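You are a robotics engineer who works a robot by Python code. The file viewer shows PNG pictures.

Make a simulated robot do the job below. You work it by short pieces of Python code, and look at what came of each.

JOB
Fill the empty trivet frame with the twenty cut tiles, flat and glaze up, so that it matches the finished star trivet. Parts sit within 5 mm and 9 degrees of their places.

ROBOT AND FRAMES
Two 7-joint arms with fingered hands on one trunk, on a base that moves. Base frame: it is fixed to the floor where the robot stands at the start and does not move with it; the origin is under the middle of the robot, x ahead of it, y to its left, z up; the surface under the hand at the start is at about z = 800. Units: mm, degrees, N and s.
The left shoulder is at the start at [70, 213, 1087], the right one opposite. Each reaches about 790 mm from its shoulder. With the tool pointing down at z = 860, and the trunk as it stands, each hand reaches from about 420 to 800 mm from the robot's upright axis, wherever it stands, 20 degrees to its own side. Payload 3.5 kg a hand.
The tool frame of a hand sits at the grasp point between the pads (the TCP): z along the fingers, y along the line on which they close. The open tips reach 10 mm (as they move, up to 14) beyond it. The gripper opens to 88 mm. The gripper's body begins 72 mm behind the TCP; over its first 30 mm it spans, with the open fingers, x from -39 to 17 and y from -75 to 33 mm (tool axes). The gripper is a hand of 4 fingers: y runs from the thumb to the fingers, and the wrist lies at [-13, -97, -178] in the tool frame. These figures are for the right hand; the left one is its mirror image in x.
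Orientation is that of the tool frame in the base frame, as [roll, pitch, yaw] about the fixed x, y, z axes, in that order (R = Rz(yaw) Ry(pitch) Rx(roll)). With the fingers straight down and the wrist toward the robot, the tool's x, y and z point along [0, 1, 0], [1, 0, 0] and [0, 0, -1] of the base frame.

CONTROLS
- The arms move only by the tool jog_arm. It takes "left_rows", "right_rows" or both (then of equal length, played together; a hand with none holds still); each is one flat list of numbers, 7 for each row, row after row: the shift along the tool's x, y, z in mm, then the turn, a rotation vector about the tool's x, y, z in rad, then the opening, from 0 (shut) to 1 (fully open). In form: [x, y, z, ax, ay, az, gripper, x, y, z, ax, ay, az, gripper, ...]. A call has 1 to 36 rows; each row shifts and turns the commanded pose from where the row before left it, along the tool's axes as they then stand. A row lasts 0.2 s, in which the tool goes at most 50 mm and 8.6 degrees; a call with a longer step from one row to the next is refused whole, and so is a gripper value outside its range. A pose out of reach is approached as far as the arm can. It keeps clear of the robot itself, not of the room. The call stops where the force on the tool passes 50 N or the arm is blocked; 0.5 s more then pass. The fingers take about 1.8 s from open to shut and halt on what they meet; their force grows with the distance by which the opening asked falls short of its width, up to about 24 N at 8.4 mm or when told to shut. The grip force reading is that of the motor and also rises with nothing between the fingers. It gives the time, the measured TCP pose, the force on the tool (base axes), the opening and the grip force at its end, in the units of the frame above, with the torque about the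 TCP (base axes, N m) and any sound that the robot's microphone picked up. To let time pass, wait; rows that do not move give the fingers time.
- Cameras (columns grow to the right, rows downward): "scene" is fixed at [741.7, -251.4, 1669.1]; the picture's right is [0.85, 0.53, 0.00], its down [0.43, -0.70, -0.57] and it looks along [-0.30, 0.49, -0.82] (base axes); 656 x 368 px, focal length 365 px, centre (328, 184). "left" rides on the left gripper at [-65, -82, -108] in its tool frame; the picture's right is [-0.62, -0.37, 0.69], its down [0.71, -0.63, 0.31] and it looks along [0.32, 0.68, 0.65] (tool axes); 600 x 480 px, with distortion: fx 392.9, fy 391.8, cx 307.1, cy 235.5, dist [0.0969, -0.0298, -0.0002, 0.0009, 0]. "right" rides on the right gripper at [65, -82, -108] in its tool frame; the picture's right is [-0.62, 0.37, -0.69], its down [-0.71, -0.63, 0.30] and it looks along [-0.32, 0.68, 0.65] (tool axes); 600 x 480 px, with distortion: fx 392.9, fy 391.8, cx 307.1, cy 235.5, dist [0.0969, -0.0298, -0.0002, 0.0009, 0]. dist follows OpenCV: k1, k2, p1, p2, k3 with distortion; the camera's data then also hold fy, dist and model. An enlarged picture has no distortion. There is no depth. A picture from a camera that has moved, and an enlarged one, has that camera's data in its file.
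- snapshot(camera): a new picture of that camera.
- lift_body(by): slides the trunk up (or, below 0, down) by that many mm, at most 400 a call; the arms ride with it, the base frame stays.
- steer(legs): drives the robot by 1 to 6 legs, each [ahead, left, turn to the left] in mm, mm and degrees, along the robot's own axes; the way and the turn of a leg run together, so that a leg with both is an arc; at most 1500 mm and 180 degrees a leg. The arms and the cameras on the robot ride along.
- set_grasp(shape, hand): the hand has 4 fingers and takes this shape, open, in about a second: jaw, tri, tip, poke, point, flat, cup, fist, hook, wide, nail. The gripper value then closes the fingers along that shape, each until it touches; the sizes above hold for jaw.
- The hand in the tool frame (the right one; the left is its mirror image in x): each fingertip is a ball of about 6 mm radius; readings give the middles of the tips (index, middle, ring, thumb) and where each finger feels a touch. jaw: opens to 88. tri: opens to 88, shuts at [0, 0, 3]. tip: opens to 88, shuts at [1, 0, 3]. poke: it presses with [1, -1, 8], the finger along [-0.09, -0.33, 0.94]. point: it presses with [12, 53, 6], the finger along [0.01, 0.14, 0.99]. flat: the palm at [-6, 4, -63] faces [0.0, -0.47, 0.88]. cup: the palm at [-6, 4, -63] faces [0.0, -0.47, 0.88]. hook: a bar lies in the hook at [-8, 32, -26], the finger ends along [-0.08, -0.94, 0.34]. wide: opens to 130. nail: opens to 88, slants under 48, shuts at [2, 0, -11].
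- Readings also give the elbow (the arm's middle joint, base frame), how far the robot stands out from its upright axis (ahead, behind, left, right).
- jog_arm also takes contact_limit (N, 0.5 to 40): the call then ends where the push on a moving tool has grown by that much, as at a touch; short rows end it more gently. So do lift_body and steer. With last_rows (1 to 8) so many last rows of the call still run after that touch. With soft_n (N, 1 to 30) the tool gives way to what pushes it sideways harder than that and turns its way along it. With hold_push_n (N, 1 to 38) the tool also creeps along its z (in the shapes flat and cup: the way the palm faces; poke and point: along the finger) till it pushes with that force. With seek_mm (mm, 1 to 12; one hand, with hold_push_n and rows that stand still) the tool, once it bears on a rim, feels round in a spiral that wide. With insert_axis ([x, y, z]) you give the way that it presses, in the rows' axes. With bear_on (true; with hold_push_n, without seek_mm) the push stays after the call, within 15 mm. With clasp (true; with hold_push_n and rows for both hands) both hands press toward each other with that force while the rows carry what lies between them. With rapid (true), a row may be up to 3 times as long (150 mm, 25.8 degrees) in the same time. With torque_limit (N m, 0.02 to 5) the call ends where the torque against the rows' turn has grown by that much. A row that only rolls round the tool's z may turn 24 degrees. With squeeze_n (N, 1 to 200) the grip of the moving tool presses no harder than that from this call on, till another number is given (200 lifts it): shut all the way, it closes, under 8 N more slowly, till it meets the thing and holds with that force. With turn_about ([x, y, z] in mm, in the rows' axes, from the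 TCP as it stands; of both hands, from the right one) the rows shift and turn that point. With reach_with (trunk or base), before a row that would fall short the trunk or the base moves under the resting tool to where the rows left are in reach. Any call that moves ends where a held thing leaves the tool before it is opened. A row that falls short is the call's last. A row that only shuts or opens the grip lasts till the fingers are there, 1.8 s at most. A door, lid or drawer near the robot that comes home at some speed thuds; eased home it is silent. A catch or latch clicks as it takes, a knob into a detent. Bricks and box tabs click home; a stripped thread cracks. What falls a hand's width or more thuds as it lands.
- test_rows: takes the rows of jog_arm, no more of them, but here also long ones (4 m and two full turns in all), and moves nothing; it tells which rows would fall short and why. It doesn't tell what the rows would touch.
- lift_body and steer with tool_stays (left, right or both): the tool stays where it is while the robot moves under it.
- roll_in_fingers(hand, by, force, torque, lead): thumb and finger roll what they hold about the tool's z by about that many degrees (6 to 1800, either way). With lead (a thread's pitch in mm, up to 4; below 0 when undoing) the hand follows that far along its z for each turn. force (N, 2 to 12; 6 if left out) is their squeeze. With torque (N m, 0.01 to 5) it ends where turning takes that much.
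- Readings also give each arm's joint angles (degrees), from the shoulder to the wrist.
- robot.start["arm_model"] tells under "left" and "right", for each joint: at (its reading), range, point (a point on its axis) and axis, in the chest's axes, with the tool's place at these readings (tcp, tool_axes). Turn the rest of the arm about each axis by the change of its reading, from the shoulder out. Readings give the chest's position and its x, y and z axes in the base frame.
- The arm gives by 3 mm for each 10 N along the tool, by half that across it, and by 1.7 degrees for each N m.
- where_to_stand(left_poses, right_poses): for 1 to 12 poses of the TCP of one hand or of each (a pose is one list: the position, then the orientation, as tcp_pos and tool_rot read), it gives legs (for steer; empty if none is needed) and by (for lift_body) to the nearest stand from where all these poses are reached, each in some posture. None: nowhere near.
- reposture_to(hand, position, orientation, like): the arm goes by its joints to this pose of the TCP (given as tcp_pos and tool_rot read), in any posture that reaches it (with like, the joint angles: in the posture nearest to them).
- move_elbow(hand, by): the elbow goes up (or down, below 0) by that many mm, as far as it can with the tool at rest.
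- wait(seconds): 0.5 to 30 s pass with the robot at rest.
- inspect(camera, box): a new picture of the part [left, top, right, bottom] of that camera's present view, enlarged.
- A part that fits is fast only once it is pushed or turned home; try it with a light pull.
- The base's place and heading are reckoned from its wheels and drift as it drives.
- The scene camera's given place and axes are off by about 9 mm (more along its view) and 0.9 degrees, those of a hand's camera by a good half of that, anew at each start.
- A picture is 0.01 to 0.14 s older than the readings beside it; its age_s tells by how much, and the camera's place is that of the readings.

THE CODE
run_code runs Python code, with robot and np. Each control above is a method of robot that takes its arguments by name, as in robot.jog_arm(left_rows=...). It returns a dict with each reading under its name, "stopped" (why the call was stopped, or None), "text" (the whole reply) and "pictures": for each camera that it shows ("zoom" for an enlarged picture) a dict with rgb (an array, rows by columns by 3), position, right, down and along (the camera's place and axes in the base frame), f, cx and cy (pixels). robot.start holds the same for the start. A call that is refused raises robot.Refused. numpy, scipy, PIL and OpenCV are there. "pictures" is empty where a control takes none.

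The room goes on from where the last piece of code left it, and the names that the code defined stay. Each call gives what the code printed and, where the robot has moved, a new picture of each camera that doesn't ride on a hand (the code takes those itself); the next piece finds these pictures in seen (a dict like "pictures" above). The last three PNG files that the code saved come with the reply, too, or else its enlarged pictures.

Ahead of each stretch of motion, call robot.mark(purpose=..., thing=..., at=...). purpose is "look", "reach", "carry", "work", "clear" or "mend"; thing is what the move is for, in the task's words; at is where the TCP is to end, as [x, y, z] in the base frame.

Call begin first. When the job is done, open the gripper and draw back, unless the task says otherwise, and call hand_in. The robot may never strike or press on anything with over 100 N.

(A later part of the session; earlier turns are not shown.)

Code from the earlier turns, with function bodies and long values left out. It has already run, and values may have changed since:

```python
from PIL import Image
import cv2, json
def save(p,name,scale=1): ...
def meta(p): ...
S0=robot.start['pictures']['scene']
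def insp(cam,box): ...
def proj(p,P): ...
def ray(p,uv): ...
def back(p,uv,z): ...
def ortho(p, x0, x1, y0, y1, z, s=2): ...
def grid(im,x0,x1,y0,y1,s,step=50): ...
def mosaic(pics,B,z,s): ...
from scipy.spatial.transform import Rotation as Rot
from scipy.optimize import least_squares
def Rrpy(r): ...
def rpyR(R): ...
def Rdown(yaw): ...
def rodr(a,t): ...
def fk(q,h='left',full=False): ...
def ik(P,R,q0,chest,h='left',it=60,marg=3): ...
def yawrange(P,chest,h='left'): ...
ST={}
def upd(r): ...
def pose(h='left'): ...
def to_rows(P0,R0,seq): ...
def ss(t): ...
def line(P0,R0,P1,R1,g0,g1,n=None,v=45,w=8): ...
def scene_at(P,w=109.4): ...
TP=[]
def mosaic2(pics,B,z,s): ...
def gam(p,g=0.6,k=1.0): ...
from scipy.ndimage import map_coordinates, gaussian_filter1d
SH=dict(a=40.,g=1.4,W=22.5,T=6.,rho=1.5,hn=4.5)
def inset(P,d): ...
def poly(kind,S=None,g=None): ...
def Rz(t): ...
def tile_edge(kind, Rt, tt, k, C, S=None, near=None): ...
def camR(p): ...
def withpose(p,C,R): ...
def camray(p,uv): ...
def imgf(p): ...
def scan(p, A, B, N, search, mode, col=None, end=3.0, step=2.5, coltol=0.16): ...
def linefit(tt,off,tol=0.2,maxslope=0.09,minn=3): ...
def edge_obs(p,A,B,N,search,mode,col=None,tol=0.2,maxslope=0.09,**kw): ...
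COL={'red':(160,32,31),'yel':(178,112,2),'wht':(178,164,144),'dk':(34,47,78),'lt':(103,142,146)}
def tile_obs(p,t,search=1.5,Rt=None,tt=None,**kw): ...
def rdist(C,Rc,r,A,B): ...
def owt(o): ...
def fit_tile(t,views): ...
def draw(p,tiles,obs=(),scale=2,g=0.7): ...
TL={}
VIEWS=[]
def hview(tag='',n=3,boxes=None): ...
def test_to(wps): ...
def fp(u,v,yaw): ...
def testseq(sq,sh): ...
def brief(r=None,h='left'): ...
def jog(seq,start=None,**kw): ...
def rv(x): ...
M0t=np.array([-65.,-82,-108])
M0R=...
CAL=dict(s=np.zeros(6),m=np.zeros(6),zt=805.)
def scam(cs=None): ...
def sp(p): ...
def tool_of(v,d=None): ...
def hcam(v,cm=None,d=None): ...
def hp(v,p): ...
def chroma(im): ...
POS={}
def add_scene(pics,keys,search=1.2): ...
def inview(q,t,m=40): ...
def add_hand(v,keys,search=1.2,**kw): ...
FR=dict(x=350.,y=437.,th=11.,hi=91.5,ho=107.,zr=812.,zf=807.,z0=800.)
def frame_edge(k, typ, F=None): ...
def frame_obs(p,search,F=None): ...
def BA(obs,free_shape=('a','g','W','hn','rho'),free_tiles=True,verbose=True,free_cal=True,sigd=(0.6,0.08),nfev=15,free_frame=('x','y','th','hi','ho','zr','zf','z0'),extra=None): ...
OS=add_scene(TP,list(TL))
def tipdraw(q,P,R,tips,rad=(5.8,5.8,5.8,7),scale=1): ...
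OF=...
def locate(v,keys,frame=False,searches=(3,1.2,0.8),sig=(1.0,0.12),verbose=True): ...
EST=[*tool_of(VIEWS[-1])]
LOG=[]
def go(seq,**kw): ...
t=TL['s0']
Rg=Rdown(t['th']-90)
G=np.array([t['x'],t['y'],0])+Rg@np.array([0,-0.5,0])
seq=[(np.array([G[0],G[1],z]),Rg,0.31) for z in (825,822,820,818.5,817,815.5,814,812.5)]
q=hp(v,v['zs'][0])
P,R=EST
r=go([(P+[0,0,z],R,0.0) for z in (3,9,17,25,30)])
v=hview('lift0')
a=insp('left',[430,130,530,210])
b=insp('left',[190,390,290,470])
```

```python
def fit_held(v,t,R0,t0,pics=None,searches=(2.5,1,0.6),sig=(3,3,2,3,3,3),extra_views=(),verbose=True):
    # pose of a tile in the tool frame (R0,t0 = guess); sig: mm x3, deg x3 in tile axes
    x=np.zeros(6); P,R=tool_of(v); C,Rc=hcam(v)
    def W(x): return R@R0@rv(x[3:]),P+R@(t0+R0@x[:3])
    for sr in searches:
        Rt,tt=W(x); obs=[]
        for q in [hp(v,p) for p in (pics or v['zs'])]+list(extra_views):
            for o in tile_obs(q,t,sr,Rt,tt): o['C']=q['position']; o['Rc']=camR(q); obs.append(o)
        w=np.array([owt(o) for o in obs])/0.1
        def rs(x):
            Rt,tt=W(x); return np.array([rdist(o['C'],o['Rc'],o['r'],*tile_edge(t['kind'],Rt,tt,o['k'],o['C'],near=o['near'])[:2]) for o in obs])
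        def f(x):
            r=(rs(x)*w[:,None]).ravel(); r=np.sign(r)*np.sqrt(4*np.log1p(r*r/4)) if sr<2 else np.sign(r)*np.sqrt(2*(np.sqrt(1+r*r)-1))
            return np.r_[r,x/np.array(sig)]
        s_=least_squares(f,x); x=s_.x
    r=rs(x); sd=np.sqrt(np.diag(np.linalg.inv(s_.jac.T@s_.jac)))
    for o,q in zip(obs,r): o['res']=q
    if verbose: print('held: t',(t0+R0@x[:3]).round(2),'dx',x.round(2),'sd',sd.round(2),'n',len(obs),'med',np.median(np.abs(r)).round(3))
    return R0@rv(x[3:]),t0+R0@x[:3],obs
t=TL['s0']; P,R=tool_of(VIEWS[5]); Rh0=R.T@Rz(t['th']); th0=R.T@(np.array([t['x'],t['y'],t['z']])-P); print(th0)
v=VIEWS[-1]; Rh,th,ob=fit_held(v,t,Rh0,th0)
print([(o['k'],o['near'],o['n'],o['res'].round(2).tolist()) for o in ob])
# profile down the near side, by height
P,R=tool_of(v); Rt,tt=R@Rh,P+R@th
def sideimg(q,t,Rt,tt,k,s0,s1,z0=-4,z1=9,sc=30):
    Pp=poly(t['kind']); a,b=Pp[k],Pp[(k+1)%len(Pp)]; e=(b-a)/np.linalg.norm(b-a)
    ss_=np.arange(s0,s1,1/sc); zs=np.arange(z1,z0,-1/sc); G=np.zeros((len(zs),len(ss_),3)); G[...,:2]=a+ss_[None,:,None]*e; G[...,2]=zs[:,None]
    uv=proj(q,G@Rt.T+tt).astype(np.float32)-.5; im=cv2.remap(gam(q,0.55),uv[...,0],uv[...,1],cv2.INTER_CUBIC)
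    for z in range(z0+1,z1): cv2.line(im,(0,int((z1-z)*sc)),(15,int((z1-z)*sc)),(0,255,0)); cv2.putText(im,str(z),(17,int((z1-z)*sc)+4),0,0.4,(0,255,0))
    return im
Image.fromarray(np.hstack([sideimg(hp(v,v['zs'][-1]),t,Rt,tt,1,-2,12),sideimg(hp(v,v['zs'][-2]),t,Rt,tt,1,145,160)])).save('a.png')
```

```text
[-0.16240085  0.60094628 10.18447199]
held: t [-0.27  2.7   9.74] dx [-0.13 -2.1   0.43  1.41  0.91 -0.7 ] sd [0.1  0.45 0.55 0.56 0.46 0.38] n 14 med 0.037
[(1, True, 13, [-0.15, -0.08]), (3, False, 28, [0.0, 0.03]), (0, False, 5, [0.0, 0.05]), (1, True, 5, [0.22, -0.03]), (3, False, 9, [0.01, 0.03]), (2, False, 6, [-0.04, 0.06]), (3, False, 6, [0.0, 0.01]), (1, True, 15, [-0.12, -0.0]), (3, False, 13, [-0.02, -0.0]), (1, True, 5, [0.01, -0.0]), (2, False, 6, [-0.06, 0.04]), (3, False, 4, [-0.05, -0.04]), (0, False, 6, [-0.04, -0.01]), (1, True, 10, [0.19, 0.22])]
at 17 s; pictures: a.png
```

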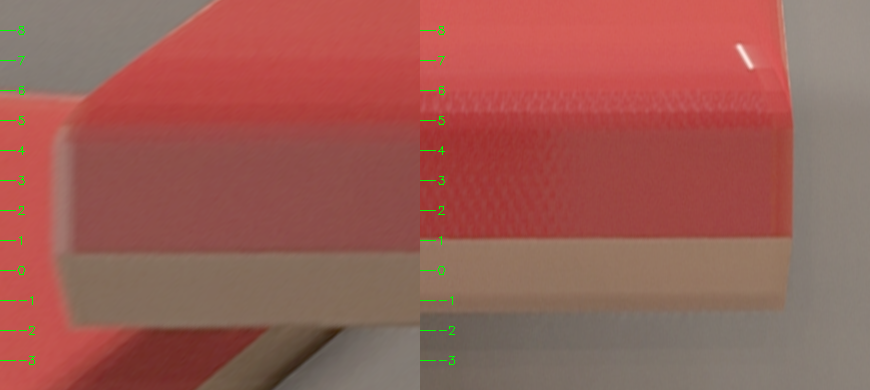

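```python
SH.update(T=8.,hn=7.0,hg=2.8,rho=1.6,g=1.2); CAL['zt']-=2; FR['zf']=FR['zf']
for t in POS.values(): t['z']=CAL['zt']
def tile_edge(kind,Rt,tt,k,C,S=None,near=None):
    S=S or SH; P=poly(kind,S); a,b=P[k],P[(k+1)%len(P)]; e=(b-a)/np.hypot(*(b-a)); n=np.array([e[1],-e[0],0])
    v=Rt.T@(C-tt); nc=(v[0]-a[0])*n[0]+(v[1]-a[1])*n[1]; zc=v[2]-S['T']; q=np.hypot(nc,zc); nc/=q; zc/=q
    if near is None: near=int(nc>0)
    if near==2: o,z=0,S['hg']
    elif near: o,z=0,S['hn']
    else: o=S['rho']*(zc-1); z=S['T']-S['rho']*(1+nc)
    return Rt@np.array([a[0]+o*n[0],a[1]+o*n[1],z])+tt,Rt@np.array([b[0]+o*n[0],b[1]+o*n[1],z])+tt,Rt@n,near,nc
BIS=np.sqrt(np.array([125,100,72])/255.)
def scan_gb(p,A,B,N,search,tc,end=3.,step=2.5):
    F=imgf(p); H,W=F.shape[:2]; L=np.linalg.norm(B-A); e=(B-A)/L; ts=np.arange(end+step/2,L-end,step)
    M=A+ts[:,None]*e; uv=proj(p,M); d=proj(p,M+e)-uv; oo=proj(p,M+N)-uv; sl=np.linalg.norm(d,axis=1); out=[];tt=[];off=[]
    ref=np.sqrt(np.array(COL[tc])/255.); dirn=BIS/np.linalg.norm(BIS)-ref/np.linalg.norm(ref); dirn/=np.linalg.norm(dirn)
    for i in np.nonzero((sl>1e-6)&(uv[:,0]>3)&(uv[:,0]<W-3)&(uv[:,1]>3)&(uv[:,1]<H-3))[0]:
        t=d[i]/sl[i]; n=np.array([t[1],-t[0]]); sc=oo[i]@n
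        if sc<0: n=-n; sc=-sc
        r=max(search*sc,1.5); xs=np.arange(-r-4,r+4.01,0.5); ys=np.linspace(-step/2,step/2,7)*sl[i]
        G=uv[i]+xs[:,None,None]*n+ys[None,:,None]*t-0.5
        if G.min()<0 or G[...,0].max()>W-1 or G[...,1].max()>H-1: continue
        pr=np.stack([map_coordinates(F[...,c],[G[...,1],G[...,0]],order=1).mean(1) for c in range(3)],1)
        nr=pr/np.linalg.norm(pr,axis=1)[:,None]
        s_=nr@dirn if tc!='wht' else -pr.mean(1)*1.5
        g=gaussian_filter1d(s_,2,order=1,mode='nearest')*5; j=8+np.argmax(g[8:-8])
        if g[j]<0.03 or g[j]<=g[j-1] or g[j]<=g[j+1]: continue
        if np.linalg.norm(nr[min(j+7,len(xs)-1)]-BIS/np.linalg.norm(BIS))>0.09: continue
        x=xs[j]+0.25*(g[j-1]-g[j+1])/(g[j-1]-2*g[j]+g[j+1]); out.append(uv[i]+x*n); tt.append(ts[i]); off.append(x/sc)
    return np.array(out).reshape(-1,2),np.array(tt),np.array(off)
def mkobs(p,uv,tt,off,tol=0.2,maxslope=0.09):
    m=linefit(tt,off,tol,maxslope)
    if m is None: return None
    r=camray(p,uv[m]); c=r.mean(0); U,s_,V=np.linalg.svd(r-c,full_matrices=False); sd=s_[0]/np.sqrt(len(r))
    return dict(r=np.array([c-V[0]*sd,c+V[0]*sd]),n=int(m.sum()),uv=uv[m],off=float(off[m].mean()))
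tile_obs1=tile_obs if 'tile_obs1' not in globals() else tile_obs1
def tile_obs(p,t,search=1.5,Rt=None,tt=None,**kw):
    if Rt is None: Rt=Rz(t['th']); tt=np.array([t['x'],t['y'],t['z']])
    out=tile_obs1(p,t,search,Rt,tt,**kw)
    for o in out: o['near']=int(o['near'])
    if search<=1.3 and p['f']/np.linalg.norm(p['position']-tt)>2.6:
        for k in range(len(poly(t['kind']))):
            A,B_,N,_,nc=tile_edge(t['kind'],Rt,tt,k,p['position'],near=2)
            if nc>0.25:
                o=mkobs(p,*scan_gb(p,A,B_,N,min(search,1.3*nc/np.sqrt(1-nc*nc)),t['col']),tol=0.12,maxslope=0.04)
                if o: o.update(k=k,near=2,nc=nc); out.append(o)
    return out
def owt(o): return min(1,np.sqrt(o['n']/10))*{0:1,1:0.3,2:0.9}[int(o.get('near',0))]
import inspect as _i
def BA(obs,free_shape=('g','hn','rho','hg'),verbose=True,free_cal=True,sigd=(0.8,0.08),nfev=15,free_frame=('x','y','th','hi','ho','zr','zf','z0')):
    views=[]; idx={}
    for o in obs:
        if o['view'] is not None and id(o['view']) not in idx: views.append(o['view']); idx[id(o['view'])]=len(views)
    keys=sorted({o['key'] for o in obs if o['key']!='F'}); hasF=any(o['key']=='F' for o in obs)
    vi=np.array([0 if o['view'] is None else idx[id(o['view'])] for o in obs])
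    isF=np.array([o['key']=='F' for o in obs]); ti=np.array([0 if o['key']=='F' else keys.index(o['key']) for o in obs])
    kinds=['sq','rh','tr','st']; ki=np.array([0 if o['key']=='F' else kinds.index(POS[o['key']]['kind']) for o in obs]); ek=np.array([o['k'] for o in obs])
    near=np.array([int(o.get('near',0)) for o in obs]); nc=np.array([o.get('nc',0) for o in obs]); zc=np.sqrt(1-nc**2)
    ft=np.array([['it','ib','ot','ob'].index(o.get('typ','it')) for o in obs])
    rr=np.array([o['r'] for o in obs]); w=np.array([owt(o)*(0.6 if o['view'] is None else 1) for o in obs])/0.1
    pl=np.array([POS[k]['plane']=='zt' for k in keys]); ff=free_frame if hasF else ()
    x0=np.r_[CAL['s'],CAL['m'],CAL['zt'],[SH[k] for k in free_shape],[FR[k] for k in ff]]; n0=len(x0)
    x0=np.r_[x0,np.ravel([v.get('d',np.zeros(6)) for v in views]),np.ravel([[POS[k]['x'],POS[k]['y'],POS[k]['th']] for k in keys])]; n1=n0+6*len(views)
    VP=np.array([v['P'] for v in views]); VR=np.array([v['R'] for v in views])
    def res(x):
        S=dict(SH); F=dict(FR)
        for i,k in enumerate(free_shape): S[k]=x[13+i]
        for i,k in enumerate(ff): F[k]=x[13+len(free_shape)+i]
        D=x[n0:n1].reshape(-1,6); T=x[n1:].reshape(-1,3); sc=scam(x[:6])
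        TR=Rot.from_rotvec(np.radians(D[:,3:])).as_matrix()@VR
        C=np.vstack([sc[0],VP+D[:,:3]+TR@(M0t+x[6:9])])[vi]; Rc=np.concatenate([sc[1][None],TR@(rv(x[9:12])@M0R)])[vi]
        PA=np.zeros((4,4,2));PB=np.zeros((4,4,2))
        for i,k in enumerate(kinds): P=poly(k,S); PA[i,:len(P)]=P; PB[i,:len(P)]=np.roll(P,-1,0)
        a=PA[ki,ek]; e=PB[ki,ek]-a; e/=np.linalg.norm(e,axis=1)[:,None]+1e-12; n=np.c_[e[:,1],-e[:,0]]
        o_=np.where(near>0,0,S['rho']*(zc-1)); z=np.where(near==2,S['hg'],np.where(near==1,S['hn'],S['T']-S['rho']*(1+nc))); a=a+o_[:,None]*n
        Tt=T[ti].copy(); z=z+np.where(pl,x[12],F['zf'])[ti]
        h=np.where(ft<2,F['hi'],F['ho']); a[isF]=np.c_[h,0*h][isF]; e[isF]=[0,1]; z=np.where(isF,np.array([F['zr'],F['zf'],F['zr'],F['z0']])[ft],z)
        Tt[isF]=np.c_[np.full(len(obs),F['x']),np.full(len(obs),F['y']),F['th']+90*ek][isF]
        c,s_=np.cos(np.radians(Tt[:,2])),np.sin(np.radians(Tt[:,2]))
        A=np.c_[Tt[:,0]+c*a[:,0]-s_*a[:,1],Tt[:,1]+s_*a[:,0]+c*a[:,1],z]; E=np.c_[c*e[:,0]-s_*e[:,1],s_*e[:,0]+c*e[:,1],0*z]
        d=np.einsum('nij,nkj->nki',Rc,rr); m=np.cross(d,E[:,None]); r=(m*(A-C)[:,None]).sum(-1)/np.linalg.norm(m,axis=-1)
        return r,D,T,S,F
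    def f(x):
        r,D,T,S,F=res(x); r=(r*w[:,None]).ravel(); r=np.sign(r)*np.sqrt(4*np.log1p(r*r/4))
        pri=[x[:3]/9,x[3:6]/0.9,(x[6:9]-MPRI[0])/MPRI[1],x[9:12]/0.5,[(x[12]-806)/10]]
        if not free_cal: pri=[(x[:13]-x0[:13])*1e3]
        pri.append((x[13:n0]-x0[13:n0])/3)
        return np.concatenate([r]+pri+[(D/np.repeat(sigd,3)).ravel(),(x[n1:]-x0[n1:])*0.05])
    N=len(x0); x=x0.copy(); lam=1e-6; r0=f(x); nr=2*len(obs); vrow=np.repeat(vi,2); trow=np.repeat(np.where(isF,-1,ti),2)
    for it in range(nfev):
        J=np.zeros((len(r0),N)); h=1e-4
        for j in range(n0): y=x.copy(); y[j]+=h; J[:,j]=(f(y)-r0)/h
        for j in range(6):
            y=x.copy(); y[n0+j:n1:6]+=h; dd=(f(y)-r0)/h; m=np.nonzero(vrow>0)[0]; J[m,n0+6*(vrow[m]-1)+j]=dd[m]
            c=np.arange(n0+j,n1,6); J[nr+c,c]=dd[nr+c]
        for j in range(3):
            y=x.copy(); y[n1+j::3]+=h; dd=(f(y)-r0)/h; m=np.nonzero(trow>=0)[0]; J[m,n1+3*trow[m]+j]=dd[m]
            c=np.arange(n1+j,N,3); J[nr+c,c]=dd[nr+c]
        H=J.T@J; g=J.T@r0
        for _ in range(10):
            dx=-np.linalg.solve(H+lam*np.diag(np.diag(H)),g); r1=f(x+dx)
            if r1@r1<r0@r0: break
            lam*=10
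        else: break
        imp=r0@r0-r1@r1; x+=dx; r0=r1; lam=max(lam/10,1e-10)
        if imp<1e-2: break
    r,D,T,S,F=res(x); sd=np.sqrt(np.diag(np.linalg.inv(H)))
    CAL['s'],CAL['m'],CAL['zt']=x[:6].copy(),x[6:12].copy(),x[12]; SH.update(S); FR.update(F)
    for v,d in zip(views,D): v['d']=d.copy()
    for k,t in zip(keys,T): POS[k].update(x=float(t[0]),y=float(t[1]),th=float(t[2]))
    for t in POS.values(): t['z']=CAL['zt'] if t['plane']=='zt' else FR['zf']
    for o,q in zip(obs,r): o['res']=q
    if verbose:
        print('n',len(obs),'med',[np.median(np.abs(r[(near==j)&~isF])).round(3) for j in range(3) if ((near==j)&~isF).any()],'p90',np.percentile(np.abs(r),90).round(3),'cost',round(r0@r0,1))
        print(' s',x[:6].round(2),'m',x[6:12].round(2),'zt',round(x[12],2)); print(' sd',sd[:n0].round(2))
        print(' ',{k:round(float(v),2) for k,v in SH.items()},{k:round(float(v),2) for k,v in FR.items()} if hasF else '')
    return views
MPRI=[np.array([-2.5,-2,-2.4]),np.array([2,1,0.7])]
def remeasure(v,sr=1.0):
    v['obs']=add_hand(v,v['keys'],sr)
    if v.get('frame'):
        for p in v['zs']:
            for o in frame_obs(hp(v,p),sr): o['view']=v; v['obs'].append(o)
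for i,v in enumerate(VIEWS): v['keys']=[] if i==2 else (list(TL) if i<6 else [k for k in TL if k!='s0'])
VIEWS[6]['keys']=[]
def allobs(): return OS+OF+[o for v in VIEWS for o in v.get('obs',[]) if not v.get('skip')]
OS=add_scene(TP,list(TL),1.0)
for it in range(2):
    for v in VIEWS: remeasure(v)
    BA(allobs(),verbose=it==1,free_frame=('x','y','th','hi','ho','zr','zf','z0'))
for v in VIEWS: print(v['tag'],v.get('d',np.zeros(6)).round(2),len(v['obs']))
v=VIEWS[-1]; t=TL['s0']; P,R=tool_of(VIEWS[5]); Rh0=R.T@Rz(t['th']); th0=R.T@(np.array([t['x'],t['y'],t['z']])-P); print(th0)
Rh,th,ob=fit_held(v,t,Rh0,th0); print([(o['k'],o['near'],o['n'],o['res'].round(2).tolist()) for o in ob])
Image.new('RGB',(8,8)).save('a.png')
```

```text
n 299 med [np.float64(0.023), np.float64(0.124), np.float64(0.041)] p90 0.239 cost 137.2
 s [-7.92  7.17  2.34 -0.11 -0.98 -0.58] m [-3.28 -1.88 -2.36 -0.61 -0.25 -0.17] zt 808.17
 sd [1.73 1.71 1.35 0.05 0.07 0.16 1.54 0.94 0.69 0.1  0.07 0.16 0.99 0.07 0.55 0.84 0.53 1.58 1.93 0.17 0.21 0.24 1.57 1.58 1.6 ]
  {'a': 40.0, 'g': 1.15, 'W': 22.0, 'T': 8.0, 'rho': 0.95, 'hn': 7.92, 'hg': 3.14} {'x': 367.21, 'y': 440.31, 'th': 11.54, 'hi': 91.09, 'ho': 106.99, 'zr': 817.51, 'zf': 812.48, 'z0': 805.92}
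afterstep [-0.43  0.2  -0.66 -0.03 -0.    0.03] 38
in1 [ 0.36  0.23 -0.66  0.04 -0.    0.  ] 44
tri_open [0. 0. 0. 0. 0. 0.] 0
hover0 [-1.11  0.15  0.26  0.01 -0.   -0.04] 18
low0 [ 1.02 -0.72  1.11 -0.05 -0.02  0.08] 12
touch0 [-0.04  0.2  -0.62  0.01  0.01 -0.03] 18
closed0 [-0.13 -0.03  1.64 -0.    0.   -0.02] 0
lift0 [ 0.36 -0.08  0.54  0.01  0.   -0.03] 10
[-1.48428907 -1.86564118 10.21213245]
held: t [-1.72  0.79 10.42] dx [-0.25 -2.65 -0.22  1.8   0.34 -0.2 ] sd [0.08 0.32 0.37 0.53 0.31 0.23] n 19 med 0.017
[(1, 1, 8, [0.02, 0.03]), (3, 0, 27, [0.0, 0.0]), (1, 2, 10, [0.01, 0.0]), (0, 0, 5, [0.02, 0.05]), (1, 1, 5, [0.0, 0.04]), (3, 0, 7, [0.01, 0.02]), (1, 2, 22, [-0.02, 0.01]), (2, 0, 6, [-0.0, 0.01]), (3, 0, 6, [0.02, 0.01]), (1, 1, 14, [0.08, 0.11]), (3, 0, 14, [-0.01, 0.0]), (1, 2, 23, [0.01, 0.01]), (1, 1, 5, [-0.36, -0.36]), (2, 0, 6, [-0.02, 0.0]), (3, 0, 4, [-0.03, -0.03]), (1, 2, 4, [-0.02, -0.02]), (0, 0, 6, [-0.04, -0.02]), (1, 1, 10, [0.07, 0.08]), (1, 2, 15, [0.01, 0.01])]
at 17 s; pictures: a.png
```

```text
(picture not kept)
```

```python
b_=40*(1+2**-.5); LAY={}
for k in range(4):
    Rk=Rz(90*k)[:2,:2]
    for nm,kind,col,uv,th_ in (('S','st','red',(b_+11,11),90),('Q','sq','yel',(b_-20,b_-20),0),('T','tr','wht',(b_-40/2**.5/3,0),180),
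        ('D','rh','dk',36.955*np.array([np.cos(np.pi/8),np.sin(np.pi/8)]),22.5),('L','rh','lt',36.955*np.array([np.cos(np.pi/8),-np.sin(np.pi/8)]),-22.5)):
        q=Rk@np.array(uv); LAY[nm+str(k)]=dict(kind=kind,col=col,u=q[0],v=q[1],th=th_+90*k)
def f2w(u,v,th,F=None):
    F=F or FR; q=Rz(F['th'])[:2,:2]@[u,v]; return q[0]+F['x'],q[1]+F['y'],th+F['th']
def w2f(x,y,th,F=None):
    F=F or FR; q=Rz(-F['th'])[:2,:2]@[x-F['x'],y-F['y']]; return q[0],q[1],th-F['th']
HELD=dict(t=TL['s0'],R=Rh,p=th)
def tool_for(x,y,z,th):
    R=Rz(th)@HELD['R'].T; return np.array([x,y,z])-R@HELD['p'],R
def yaw_of(R): return np.degrees(np.arctan2(R[1,1],R[0,1]))
def arc(P0,R0,P1,R1,g0,g1,zt,v=45,w=8,n=None,up=0.25,dn=0.25,lead=0.0):
    # horizontal smoothstep with a rise to zt and a descent
    P1=np.array(P1,float); r_=Rot.from_matrix(R0.T@R1).as_rotvec()
    if n is None: n=int(np.ceil(max(4,1.5*max(np.linalg.norm((P1-P0)[:2])/v,np.degrees(np.linalg.norm(r_))/w))/(1-lead)))
    out=[]
    for t in np.arange(1,n+1)/n:
        s_=ss((t-lead)/(1-lead)); P=P0+(P1-P0)*s_
        a=np.clip(t/up,0,1); P[2]=P0[2]+(zt-P0[2])*(a*(2-a)*0.5+ss(a)*0.5)+(P1[2]-zt)*ss((t-1+dn)/dn)
        out.append((P,R0@Rot.from_rotvec(r_*s_).as_matrix(),g0+(g1-g0)*np.clip((t-lead)/0.5,0,1)))
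    return out
def check(seq):
    t=robot.test_rows(left_rows=to_rows(*EST,seq))['text'].split('\n')[0]
    if 'every row' not in t: print('TEST:',t)
    return 'every row' in t
EST[:]=tool_of(VIEWS[-1])
L=LAY['S0']; x,y,th_=f2w(L['u'],L['v'],L['th']); P1,R1=tool_for(x,y,FR['zf']+17,th_); print(P1,rpyR(R1))
seq=arc(*EST,P1,R1,0,0,865)
if check(seq):
    robot.mark(purpose='carry',thing='first red border strip',at=[float(P1[0]),float(P1[1]),827.])
    r=go(seq)
    v=hview('hovS0'); v['zs']+=[insp('left',[430,130,530,210]),insp('left',[190,390,290,470])]; v['sc']=scene_at(v['P'])
    Image.fromarray(np.hstack([np.pad(gam(v['sc']),((0,112),(0,0),(0,0))),gam(v['full'])])).save('a.png')
```

```text
[441.33516095 468.3312347  839.89261771] [178.51407271  -0.56245655 101.39251422]
t 21.5 stop None P [439.6, 466.3, 841.9] rot [178.2, -0.5, 101.8] F [0.7, 0.4, -1.2] gap 17.1 gf 5.0 tips [-8.1, 13.3, 3.6] [0.2, -14.7, 1.5] q [121.5, 38.7, -42.6, 87.9, -40.4, 8.6, -27.8]
   > left_touch: [[-8.2, 9.3, 2.5], [6.2, 10.4, 2.6], -, [0.0, -10.5, 1.2]]
at 22 s; pictures: scene, a.png
```

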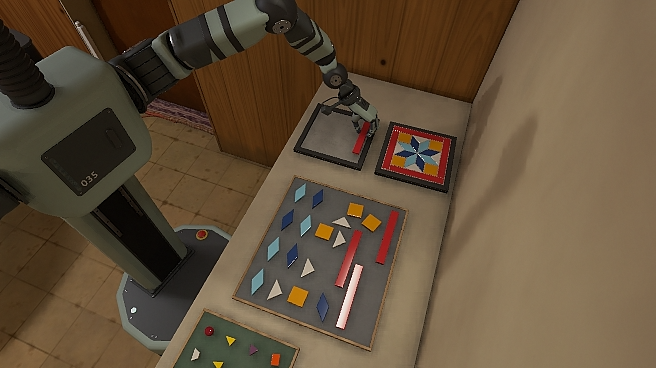

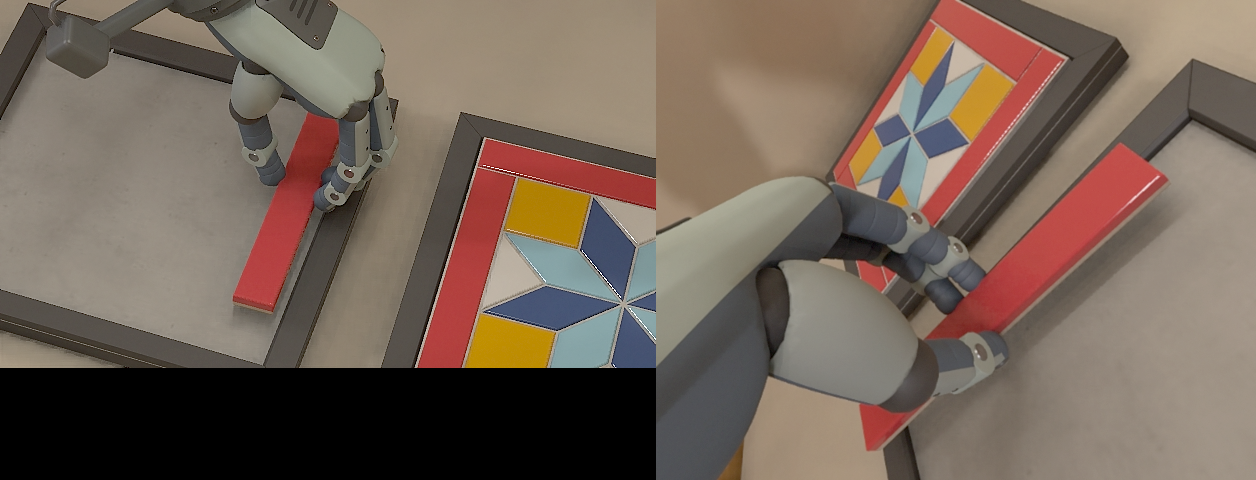

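```python
def drawF(im,q,scale=1):
    for k in range(4):
        for typ in ('it','ib','ot','ob'):
            A,B_,N=frame_edge(k,typ); near=(q['position']-A)@N>0
            if typ[1]=='b' and not near: continue
            uv=proj(q,np.linspace(A,B_,30)); uv=uv[np.abs(uv).max(1)<3000]
            if len(uv)>1: cv2.polylines(im,[(uv*scale*16-8).astype(np.int32)],False,(0,255,255),1,cv2.LINE_AA,4)
    return im
v=VIEWS[-1]; v['keys']=[]; v['frame']=True; print('cmd',EST[0].round(2),rpyR(EST[1]).round(2))
locate(v,[],frame=True,searches=(4,2,1)); print([(o['k'],o['typ'],o['n'],o['res'].round(2).tolist()) for o in v['obs']])
for it in range(2):
    remeasure(v); BA(allobs(),verbose=it==1)
print([(o['k'],o['typ'],o['n'],o['res'].round(2).tolist()) for o in v['obs']]); print(v['d'].round(2))
Rh2,th2,ob=fit_held(v,HELD['t'],HELD['R'],HELD['p'])
Rh3,th3,ob=fit_held(v,HELD['t'],HELD['R'],HELD['p'],extra_views=[sp(v['sc'])]); print([(o['k'],o['near'],o['n'],o['res'].round(2).tolist()) for o in ob[-5:]])
P,R=tool_of(v)
def show_held(Rh,th,P,R):
    Rw=R@Rh; pw=P+R@th; e=rpyR(Rw); return np.round(w2f(pw[0],pw[1],e[2]),2),round(pw[2]-FR['zf'],2),e[:2].round(2)
print(show_held(Rh2,th2,P,R),show_held(Rh3,th3,P,R))
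z=insp('left',[490,60,600,148]); q=hp(v,z); z2=insp('left',[200,400,300,480]); q2=hp(v,z2)
Image.fromarray(np.hstack([drawF(gam(q,0.5),q)[:478],drawF(gam(q2,0.5),q2)[:478]])).save('a.png')
```

```text
cmd [441.34 468.33 839.89] [178.51  -0.56 101.39]
hovS0 true [440.1  466.15 841.04] [178.2   -0.5  101.83] d [ 0.5  -0.15 -0.86  0.    0.    0.03] sd [0.17 0.13 0.1  0.09 0.11 0.08] n 9 med 0.027
[(0, 'ot', 18, [0.07, 0.08]), (0, 'ot', 7, [-0.02, -0.33]), (1, 'ib', 6, [-0.0, -0.02]), (0, 'ib', 4, [-0.0, 0.01]), (0, 'ot', 13, [-0.07, -0.0]), (3, 'ib', 5, [0.05, 0.07]), (3, 'ot', 5, [-0.07, -0.06]), (0, 'ot', 10, [-0.01, 0.04]), (1, 'ib', 5, [0.01, -0.0])]
n 308 med [np.float64(0.023), np.float64(0.124), np.float64(0.04)] p90 0.238 cost 144.6
 s [-7.69  7.08  2.41 -0.11 -0.97 -0.54] m [-3.42 -1.98 -2.36 -0.6  -0.25 -0.21] zt 808.15
 sd [1.52 1.65 1.29 0.05 0.07 0.09 1.48 0.91 0.65 0.1  0.06 0.1  0.95 0.07 0.55 0.83 0.52 1.15 1.55 0.1  0.12 0.14 0.88 0.88 0.89]
  {'a': 40.0, 'g': 1.15, 'W': 22.0, 'T': 8.0, 'rho': 0.86, 'hn': 7.99, 'hg': 3.21} {'x': 366.83, 'y': 439.91, 'th': 11.58, 'hi': 91.06, 'ho': 107.0, 'zr': 817.88, 'zf': 812.9, 'z0': 806.36}
[(0, 'ot', 18, [0.07, 0.08]), (0, 'ot', 7, [-0.02, -0.33]), (1, 'ib', 6, [-0.0, -0.02]), (0, 'ib', 4, [-0.01, 0.01]), (0, 'ot', 13, [-0.07, 0.0]), (3, 'ib', 5, [0.04, 0.06]), (3, 'ot', 5, [-0.06, -0.04]), (0, 'ot', 10, [-0.01, 0.04]), (1, 'ib', 5, [0.01, -0.0])]
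[ 0.25 -0.37 -0.46 -0.   -0.    0.01]
held: t [-1.31  0.22  9.96] dx [ 0.4   0.58  0.45 -0.53 -1.7  -0.62] sd [0.07 0.32 0.35 0.56 0.31 0.22] n 19 med 0.023
held: t [-1.39  0.88 10.78] dx [ 0.33 -0.1  -0.36 -1.29 -1.85 -0.51] sd [0.06 0.08 0.09 0.38 0.12 0.08] n 19 med 0.037
[(1, 1, 5, [0.16, 0.16]), (1, 2, 14, [0.04, 0.01]), (1, 0, 46, [-0.02, 0.1]), (2, 1, 6, [0.56, 0.53]), (3, 1, 25, [0.05, 0.14])]
(array([77.3 ,  9.6 , 89.77]), np.float64(18.59), array([-0.84, -1.64])) (array([77.98,  9.53, 89.9 ]), np.float64(17.78), array([-1.6 , -1.79]))
at 22 s; pictures: a.png
```

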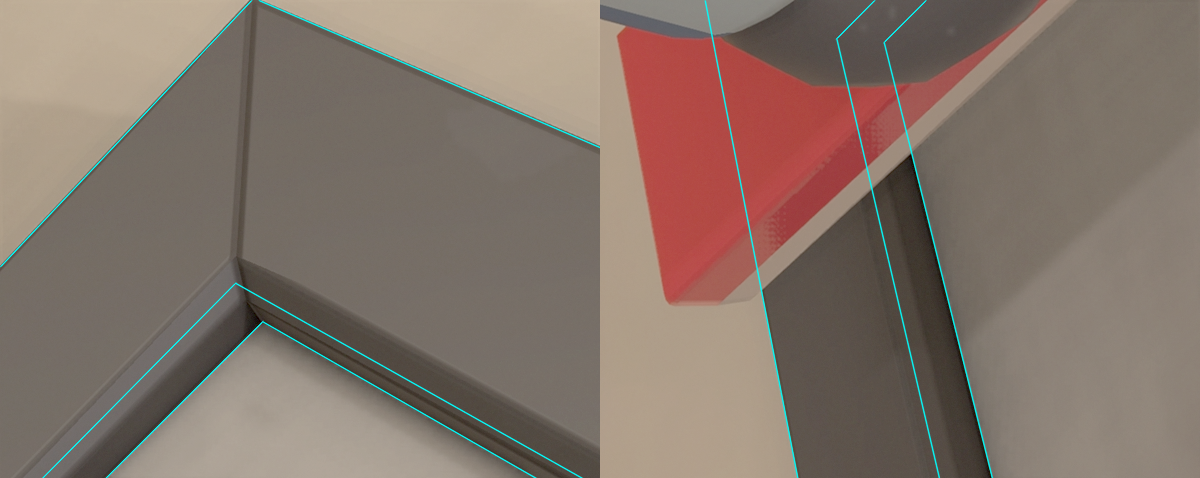

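```python
Rh3,th3,ob=fit_held(v,HELD['t'],Rh0,th0+[0,2.6,0],extra_views=[sp(v['sc'])],sig=(3,3,1,0.5,3,3))
HELD.update(R=Rh3,p=th3); print(show_held(Rh3,th3,*tool_of(v)))
EST[:]=tool_of(v)
x,y,th_=f2w(b_+11.7,11.7,90); P1,R1=tool_for(x,y,FR['zf']+7.5,th_); print(P1,rpyR(R1))
r=go(line(*EST,P1,R1,0,0,n=3))
v=hview('lowS0'); v['zs']+=[insp('left',[430,130,530,210]),insp('left',[190,390,290,470])]; v['sc']=scene_at(v['P']); v['keys']=[]; v['frame']=True
locate(v,[],frame=True,searches=(3,1.5,1))
Rh2,th2,ob=fit_held(v,HELD['t'],HELD['R'],HELD['p'],sig=(1,1,1,0.3,2,2))
Rh3,th3,ob=fit_held(v,HELD['t'],HELD['R'],HELD['p'],extra_views=[sp(v['sc'])],sig=(1,1,1,0.3,2,2))
P,R=tool_of(v); print(show_held(Rh2,th2,P,R),show_held(Rh3,th3,P,R))
Image.fromarray(np.hstack([np.pad(gam(v['sc']),((0,112),(0,0),(0,0))),gam(v['full'])])).save('a.png')
```

```text
held: t [-1.39  0.9  10.78] dx [ 0.09 -0.17 -0.57  0.29 -1.52 -0.73] sd [0.06 0.07 0.09 0.3  0.12 0.08] n 19 med 0.035
(array([78.  ,  9.53, 89.91]), np.float64(17.78), array([-1.81, -1.81]))
[441.6201771  468.8520067  831.14616379] [-179.97633389    1.30566563  101.94371211]
t 22.6 stop None P [441.8, 469.7, 830.2] rot [179.9, 0.9, 101.8] F [0.3, -0.2, -0.1] gap 17.1 gf 5.6 tips [-8.1, 13.3, 3.6] [0.2, -14.7, 1.5] q [119.2, 40.3, -40.7, 84.0, -40.3, 5.3, -25.9]
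   > left_touch: [[-8.0, 9.9, 3.0], [7.3, 9.5, 2.8], -, [-0.2, -10.0, 1.3]]
lowS0 true [441.51 468.73 831.24] [179.91   0.86 101.77] d [-0.29 -0.97  1.04  0.04  0.01 -0.03] sd [0.14 0.12 0.09 0.08 0.11 0.07] n 11 med 0.013
held: t [-1.34  0.64 10.37] dx [ 0.06  0.26  0.41  0.05 -0.35  0.15] sd [0.07 0.19 0.24 0.26 0.22 0.16] n 19 med 0.019
held: t [-1.32  0.69 10.42] dx [ 0.09  0.21  0.36  0.01 -0.34  0.13] sd [0.06 0.06 0.07 0.23 0.07 0.06] n 22 med 0.024
(array([79.61, 11.74, 89.98]), np.float64(7.99), array([-0.06, -0.8 ])) (array([79.66, 11.76, 89.97]), np.float64(7.94), array([-0.1 , -0.79]))
at 23 s; pictures: scene, a.png
```

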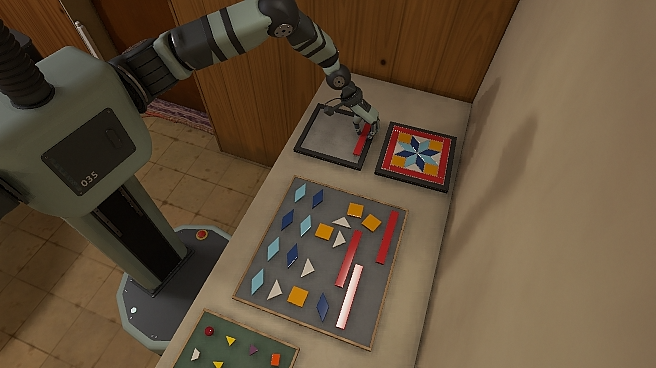

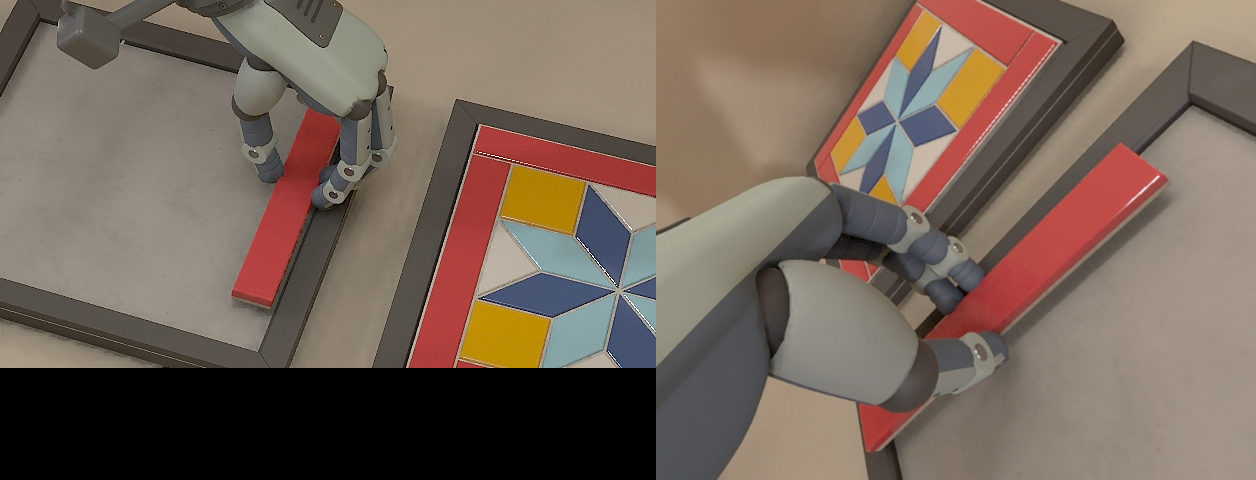

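```python
HELD.update(R=Rh3,p=th3); EST[:]=tool_of(v)
x,y,th_=f2w(b_+11.7,11.7,90); P1,R1=tool_for(x,y,FR['zf']+6,th_)
r=go([(P1-[0,0,dz],R1,0) for dz in (0,1.5,3,4,5,6)],contact_limit=1.5)
HB=[[230,220,430,380],[330,100,600,316],[190,320,390,480],[400,20,600,180]]
v=hview('conS0',boxes=HB); v['sc']=scene_at(v['P']); v['keys']=[]; v['frame']=True
locate(v,[],frame=True,searches=(3,1.5,1))
Rh3,th3,ob=fit_held(v,HELD['t'],HELD['R'],HELD['p'],extra_views=[sp(v['sc'])],sig=(1,1,1,0.5,2,2))
print(show_held(Rh3,th3,*tool_of(v)))
EST[:]=tool_of(v); P,R=EST
robot.mark(purpose='clear',thing='first red border strip',at=[float(P[0]),float(P[1]),float(P[2]+25)])
r=go([(P,R,0.26),(P,R,0.31),(P+[0,0,5],R,0.31),(P+[0,0,15],R,0.31),(P+[0,0,22],R,0.31)])
v=hview('relS0'); v['sc']=scene_at(v['P']); v['keys']=[]; v['frame']=True
locate(v,[],frame=True,searches=(3,1.5,1))
Image.fromarray(np.hstack([np.pad(gam(v['sc']),((0,112),(0,0),(0,0))),gam(v['full'])])).save('a.png')
```

```text
t 23.9 stop stopped in row 4 (left hand): the force on the tool changed by as much as was asked; the commanded pose now lies on the row's line, as far along as the tool got P [442.2, 470.4, 826.8] rot [-179.7, 1.6, 101.8] F [0.3, -0.1, 0.1] gap 15.9 gf 4.9 tips [-7.1, 14.7, 2.7] [0.5, -15.7, 3.0] q [118.3, 40.8, -39.9, 82.7, -40.3, 4.4, -25.3]
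   > left_touch: [[-5.4, 11.6, 5.2], [6.8, 9.5, 3.2], -, [0.4, -10.9, 2.9]]
   > stopped in row 4 (left hand): the force on the tool changed by as much as was asked; the commanded pose now lies on the row's line, as far along as the tool got
conS0 true [442.64 468.4  827.81] [-179.71    1.56  101.78] d [ 0.44 -2.    1.01  0.04  0.   -0.02] sd [0.15 0.1  0.1  0.09 0.11 0.07] n 10 med 0.01
held: t [-1.14  0.43 10.61] dx [ 0.17  0.26 -0.2  -1.18 -0.43  0.34] sd [0.07 0.07 0.08 0.33 0.09 0.07] n 15 med 0.058
(array([80.37, 11.26, 90.3 ]), np.float64(4.34), array([-0.9 , -0.51]))
t 26.4 stop None P [442.0, 469.8, 849.9] rot [-179.7, 1.6, 101.8] F [0.1, -1.2, -0.3] gap 29.0 gf 0.0 tips [-7.0, 20.1, 3.0] [-0.1, -21.2, 2.0] q [122.5, 39.1, -43.1, 84.9, -40.9, 2.9, -25.0]
relS0 true [442.73 468.44 850.35] [-179.71    1.6   101.77] d [ 0.73 -1.36  0.45  0.01 -0.01 -0.03] sd [0.16 0.15 0.14 0.09 0.12 0.07] n 8 med 0.014
at 26 s; pictures: scene, a.png
```

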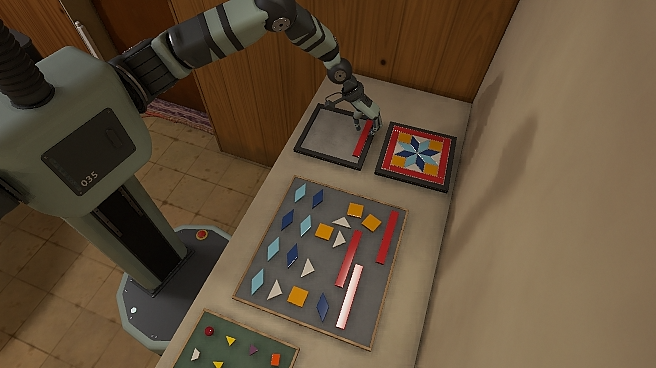

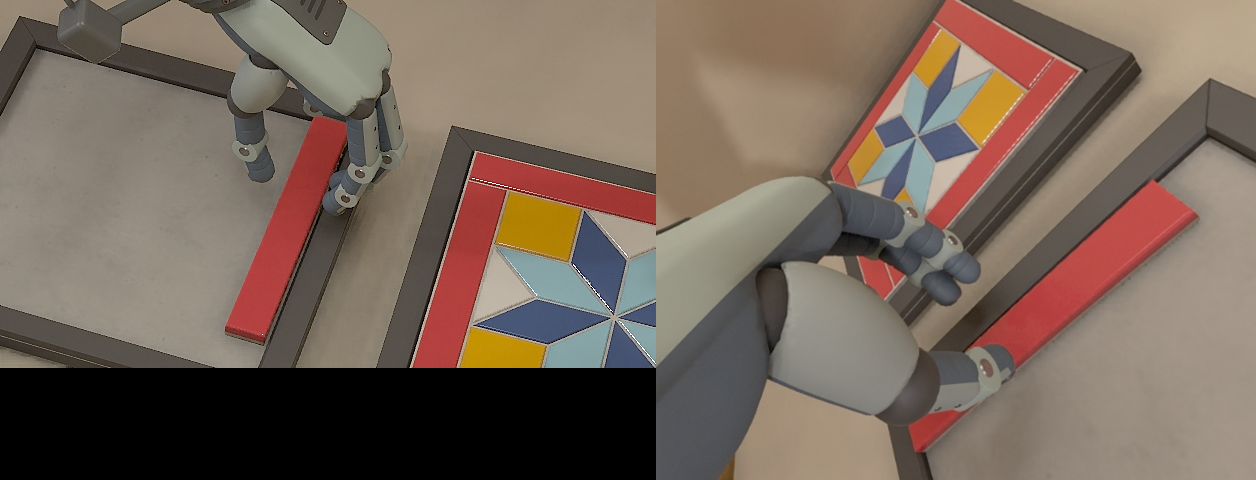

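```python
def add_placed(key,u,v_,th):
    L=LAY[key]; x,y,t_=f2w(u,v_,th); POS[key]=dict(name=key,kind=L['kind'],col=L['col'],x=x,y=y,th=t_,z=FR['zf'],plane='zf'); return POS[key]
def fit_free(t,pics,searches=(2.5,1,0.6),sig=(3,3,3,5,5,3),verbose=True):
    x=np.zeros(6); R0=Rz(t['th']); t0=np.array([t['x'],t['y'],t['z']])
    def W(x): return R0@rv(x[3:]),t0+R0@x[:3]
    for sr in searches:
        Rt,tt=W(x); obs=[]
        for q in pics:
            if not inview(q,t): continue
            for o in tile_obs(q,t,sr,Rt,tt): o['C']=q['position']; o['Rc']=camR(q); obs.append(o)
        if not obs: print('no obs',t['name']); return None
        w=np.array([owt(o) for o in obs])/0.1
        def rs(x):
            Rt,tt=W(x); return np.array([rdist(o['C'],o['Rc'],o['r'],*tile_edge(t['kind'],Rt,tt,o['k'],o['C'],near=o['near'])[:2]) for o in obs])
        def f(x):
            r=(rs(x)*w[:,None]).ravel(); r=np.sign(r)*np.sqrt(4*np.log1p(r*r/4)) if sr<2 else np.sign(r)*np.sqrt(2*(np.sqrt(1+r*r)-1))
            return np.r_[r,x/np.array(sig)]
        s_=least_squares(f,x); x=s_.x
    r=rs(x); sd=np.sqrt(np.diag(np.linalg.inv(s_.jac.T@s_.jac))); Rt,tt=W(x); th_=t['th']+x[5]
    for o,q in zip(obs,r): o['res']=q
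    if verbose: print(t['name'],'uvth',np.round(w2f(tt[0],tt[1],th_),2) if t['plane']=='zf' else np.round([tt[0],tt[1],th_],2),'dz,tilt',x[2:5].round(2),'sd',sd.round(2),'n',len(obs),'med',np.median(np.abs(r)).round(3))
    return tt,th_,x,obs
FLAT=(3,3,0.01,0.01,0.01,3)
t=add_placed('S0',80.2,11.4,90.2); v=VIEWS[-1]
pics=[hp(v,p) for p in v['zs']]+[sp(v['sc'])]
fit_free(t,pics); tt,th_,x,ob=fit_free(t,pics,sig=FLAT); t.update(x=tt[0],y=tt[1],th=th_)
v['keys']=['S0']; remeasure(v); OS+=add_scene([v['sc']],['S0'],1.0)
for o in frame_obs(sp(v['sc']),1): o['view']=None; OF.append(o)
BA(allobs()); print(np.round(w2f(t['x'],t['y'],t['th']),2))
print([(o['key'],o['k'],o.get('typ',o.get('near')),o['n'],o['res'].round(2).tolist()) for o in v['obs']])
z=insp('left',[460,60,600,230]); z2=insp('left',[215,390,315,480])
Image.fromarray(np.hstack([gam(z,0.5)[:478],gam(z2,0.5)[:478]])).save('a.png')
```

```text
S0 uvth [79.36 11.55 89.6 ] dz,tilt [-0.14 -0.63  0.05] sd [0.08 0.07 0.09 0.5  0.1  0.06] n 15 med 0.028
S0 uvth [79.25 11.48 89.62] dz,tilt [-0. -0.  0.] sd [0.07 0.03 0.01 0.01 0.01 0.05] n 15 med 0.043
n 360 med [np.float64(0.023), np.float64(0.129), np.float64(0.035)] p90 0.222 cost 160.8
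 s [-8.1   6.86  3.08 -0.12 -0.99 -0.57] m [-3.81 -2.05 -2.44 -0.62 -0.21 -0.18] zt 808.4
 sd [1.35 1.58 1.14 0.04 0.06 0.06 1.46 0.9  0.65 0.09 0.06 0.08 0.75 0.05 0.18 0.25 0.16 1.02 1.46 0.07 0.08 0.1  0.74 0.73 0.75]
  {'a': 40.0, 'g': 1.13, 'W': 22.0, 'T': 8.0, 'rho': 0.91, 'hn': 7.97, 'hg': 3.18} {'x': 366.7, 'y': 440.59, 'th': 11.55, 'hi': 91.14, 'ho': 107.12, 'zr': 817.2, 'zf': 812.24, 'z0': 805.7}
[79.37 11.47 89.62]
[('S0', 3, 0, 18, [-0.0, -0.0]), ('S0', 0, 0, 4, [-0.04, -0.05]), ('S0', 1, 1, 12, [0.06, -0.24]), ('S0', 3, 0, 14, [-0.03, -0.03]), ('S0', 1, 2, 25, [-0.04, -0.02]), ('S0', 1, 1, 14, [-0.23, -0.23]), ('S0', 2, 0, 6, [-0.0, -0.02]), ('S0', 3, 0, 25, [-0.03, -0.01]), ('S0', 1, 2, 24, [-0.03, -0.01]), ('S0', 1, 1, 6, [0.6, 0.35]), ('S0', 1, 2, 14, [-0.03, -0.02]), ('F', 0, 'ot', 19, [-0.0, 0.04]), ('F', 0, 'ot', 12, [0.03, -0.05]), ('F', 1, 'ib', 4, [0.0, -0.0]), ('F', 1, 'ot', 7, [0.04, 0.02]), ('F', 0, 'ot', 11, [0.01, 0.01]), ('F', 3, 'ib', 4, [0.03, 0.04]), ('F', 0, 'ib', 4, [-0.03, -0.03]), ('F', 0, 'ot', 15, [-0.02, -0.01])]
at 26 s; pictures: a.png
```

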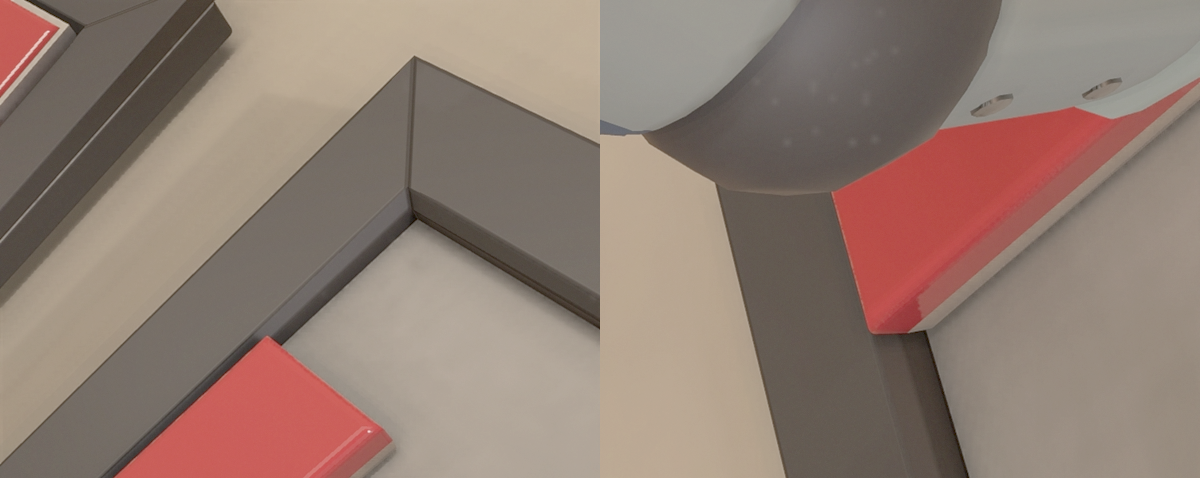

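```python
def wpoly(t): return poly(t['kind'])@Rz(t['th'])[:2,:2].T+[t['x'],t['y']]
def pdist(P,q):
    a=P; e=np.roll(P,-1,0)-P; s_=np.clip(((q-a)*e).sum(1)/(e*e).sum(1),0,1); d=np.linalg.norm(a+s_[:,None]*e-q,axis=1).min()
    inside=((e[:,0]*(q-a)[:,1]-e[:,1]*(q-a)[:,0])>0).all(); return -d if inside else d
# tray inner rim from the rectified scene picture
TRAY=np.array([[750-r_/3,320-c_/3] for c_,r_ in ((70,290),(268,1262),(1357,1028),(1150,57))])
TRAY=back(sp(S0),proj(S0,np.c_[TRAY,np.full(4,810.)]),CAL['zt']+4)[:,:2]; print(TRAY.round(1))
LEFT=[k for k in TL if k!='s0']
def fingers_xy(c,yaw,G):
    R=Rdown(yaw)[:2,:2]; return [np.array(c)+R@p for p in ([-7,G/2+5.8],[7,G/2+5.8],[0,-G/2-6.5])]
def clear(nm,c,yaw,G,left):
    out=[]
    for q,r_ in zip(fingers_xy(c,yaw,G),(5.8,5.8,7)):
        d=[(pdist(wpoly(TL[k]),q)-r_,k) for k in left if k!=nm]+[(-pdist(TRAY,q)-r_,'rim')]
        out.append((round(min(d)[0],1),min(d)[1],round(pdist(wpoly(TL[nm]),q)-r_,1)))
    return out
for nm in LEFT:
    t=TL[nm]; c=np.array([t['x'],t['y']])
    opts={'st':[(t['th']-90,26,0)],'sq':[(t['th'],45,0),(t['th']-90,45,0)],'tr':[(t['th'],28,1.5),(t['th']-180,32,-4.5)],'rh':[(t['th']-90,33,-1)]}[t['kind']]
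    for yaw,G,o in opts: print(nm,c.round(0),round(yaw),[(float(a),b,float(c_)) for a,b,c_ in clear(nm,c+Rdown(yaw)[:2,:2]@[0,o],yaw,G,LEFT)])
Image.new('RGB',(8,8)).save('a.png')
```

```text
[[ 665.7  301.4]
 [ 344.2  235.7]
 [ 417.2 -124.7]
 [ 739.6  -58.2]]
s1 [656. 204.] 11 [(4.6, 'rim', 2.6), (4.5, 'rim', 2.6), (10.7, 'q5', 2.1)]
s2 [648.  19.] 12 [(37.9, 's4', 2.6), (34.4, 's4', 2.6), (3.7, 's4', 2.1)]
d3 [607. -40.] 30 [(13.6, 's2', 3.0), (17.9, 's2', 3.0), (14.1, 'q8', 2.3)]
s4 [600. 100.] 11 [(-2.4, 's2', 2.6), (11.5, 's2', 2.6), (20.1, 't6', 2.1)]
q5 [602. 217.] -10 [(10.5, 's1', 3.1), (5.6, 's1', 3.1), (-3.1, 'q7', 2.6)]
q5 [602. 217.] -100 [(5.3, 's4', 3.1), (6.5, 's4', 3.1), (23.1, 's1', 2.6)]
t6 [554. 129.] 10 [(1.7, 's4', 1.4), (1.5, 's4', 1.4), (-0.8, 'q11', 3.1)]
t6 [554. 129.] -170 [(2.0, 'q11', 2.6), (2.1, 'q11', 2.6), (-5.3, 's4', 1.9)]
q7 [547. 228.] 17 [(2.4, 'q5', 3.1), (8.7, 'q5', 3.1), (21.6, 't9', 2.6)]
q7 [547. 228.] -73 [(7.2, 't9', 3.1), (12.0, 'q5', 3.1), (12.3, 'rim', 2.6)]
q8 [545. -48.] 10 [(15.1, 'd3', 3.1), (15.6, 'd3', 3.1), (4.1, 't12', 2.6)]
q8 [545. -48.] -80 [(15.5, 'rim', 3.1), (15.0, 'rim', 3.1), (12.4, 't10', 2.6)]
t9 [536. 176.] 103 [(0.2, 'q7', 1.4), (6.9, 'q7', 1.4), (-2.6, 't6', 3.1)]
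t9 [536. 176.] -77 [(3.2, 't6', 2.6), (3.8, 't6', 2.6), (-2.7, 'q7', 1.9)]
t10 [527.  21.] 14 [(40.9, 'q8', 1.4), (49.0, 's4', 1.4), (14.0, 'd13', 3.1)]
t10 [527.  21.] -166 [(14.3, 'd13', 2.6), (19.4, 'd13', 2.6), (41.7, 's4', 1.9)]
q11 [509. 128.] 10 [(1.7, 't6', 3.1), (1.6, 't6', 3.1), (1.4, 'l14', 2.6)]
q11 [509. 128.] -80 [(32.2, 'l14', 3.1), (23.1, 't6', 3.1), (2.0, 't9', 2.6)]
t12 [492. -65.] 10 [(8.6, 'q8', 1.4), (8.7, 'q8', 1.4), (9.5, 'l15', 3.1)]
t12 [492. -65.] -170 [(11.4, 'l15', 2.6), (14.6, 'l15', 2.6), (1.7, 'q8', 1.9)]
d13 [475.  30.] 15 [(11.7, 't10', 3.0), (12.1, 't10', 3.0), (6.5, 'l17', 2.3)]
l14 [458. 118.] 13 [(5.2, 'q11', 3.0), (5.9, 'q11', 3.0), (6.5, 'd18', 2.3)]
l15 [443. -69.] 14 [(12.8, 't12', 3.0), (13.6, 't12', 3.0), (4.9, 'rim', 2.3)]
d16 [440. 206.] 7 [(44.9, 'l14', 3.0), (36.9, 'rim', 3.0), (6.8, 'l19', 2.3)]
l17 [425.  20.] 13 [(11.1, 'd13', 3.0), (12.2, 'd13', 3.0), (4.9, 'rim', 2.3)]
d18 [407. 108.] 7 [(12.9, 'l14', 3.0), (10.9, 'l14', 3.0), (4.9, 'rim', 2.3)]
l19 [389. 196.] 8 [(12.9, 'd16', 3.0), (10.7, 'd16', 3.0), (4.8, 'rim', 2.3)]
at 26 s; pictures: a.png
```

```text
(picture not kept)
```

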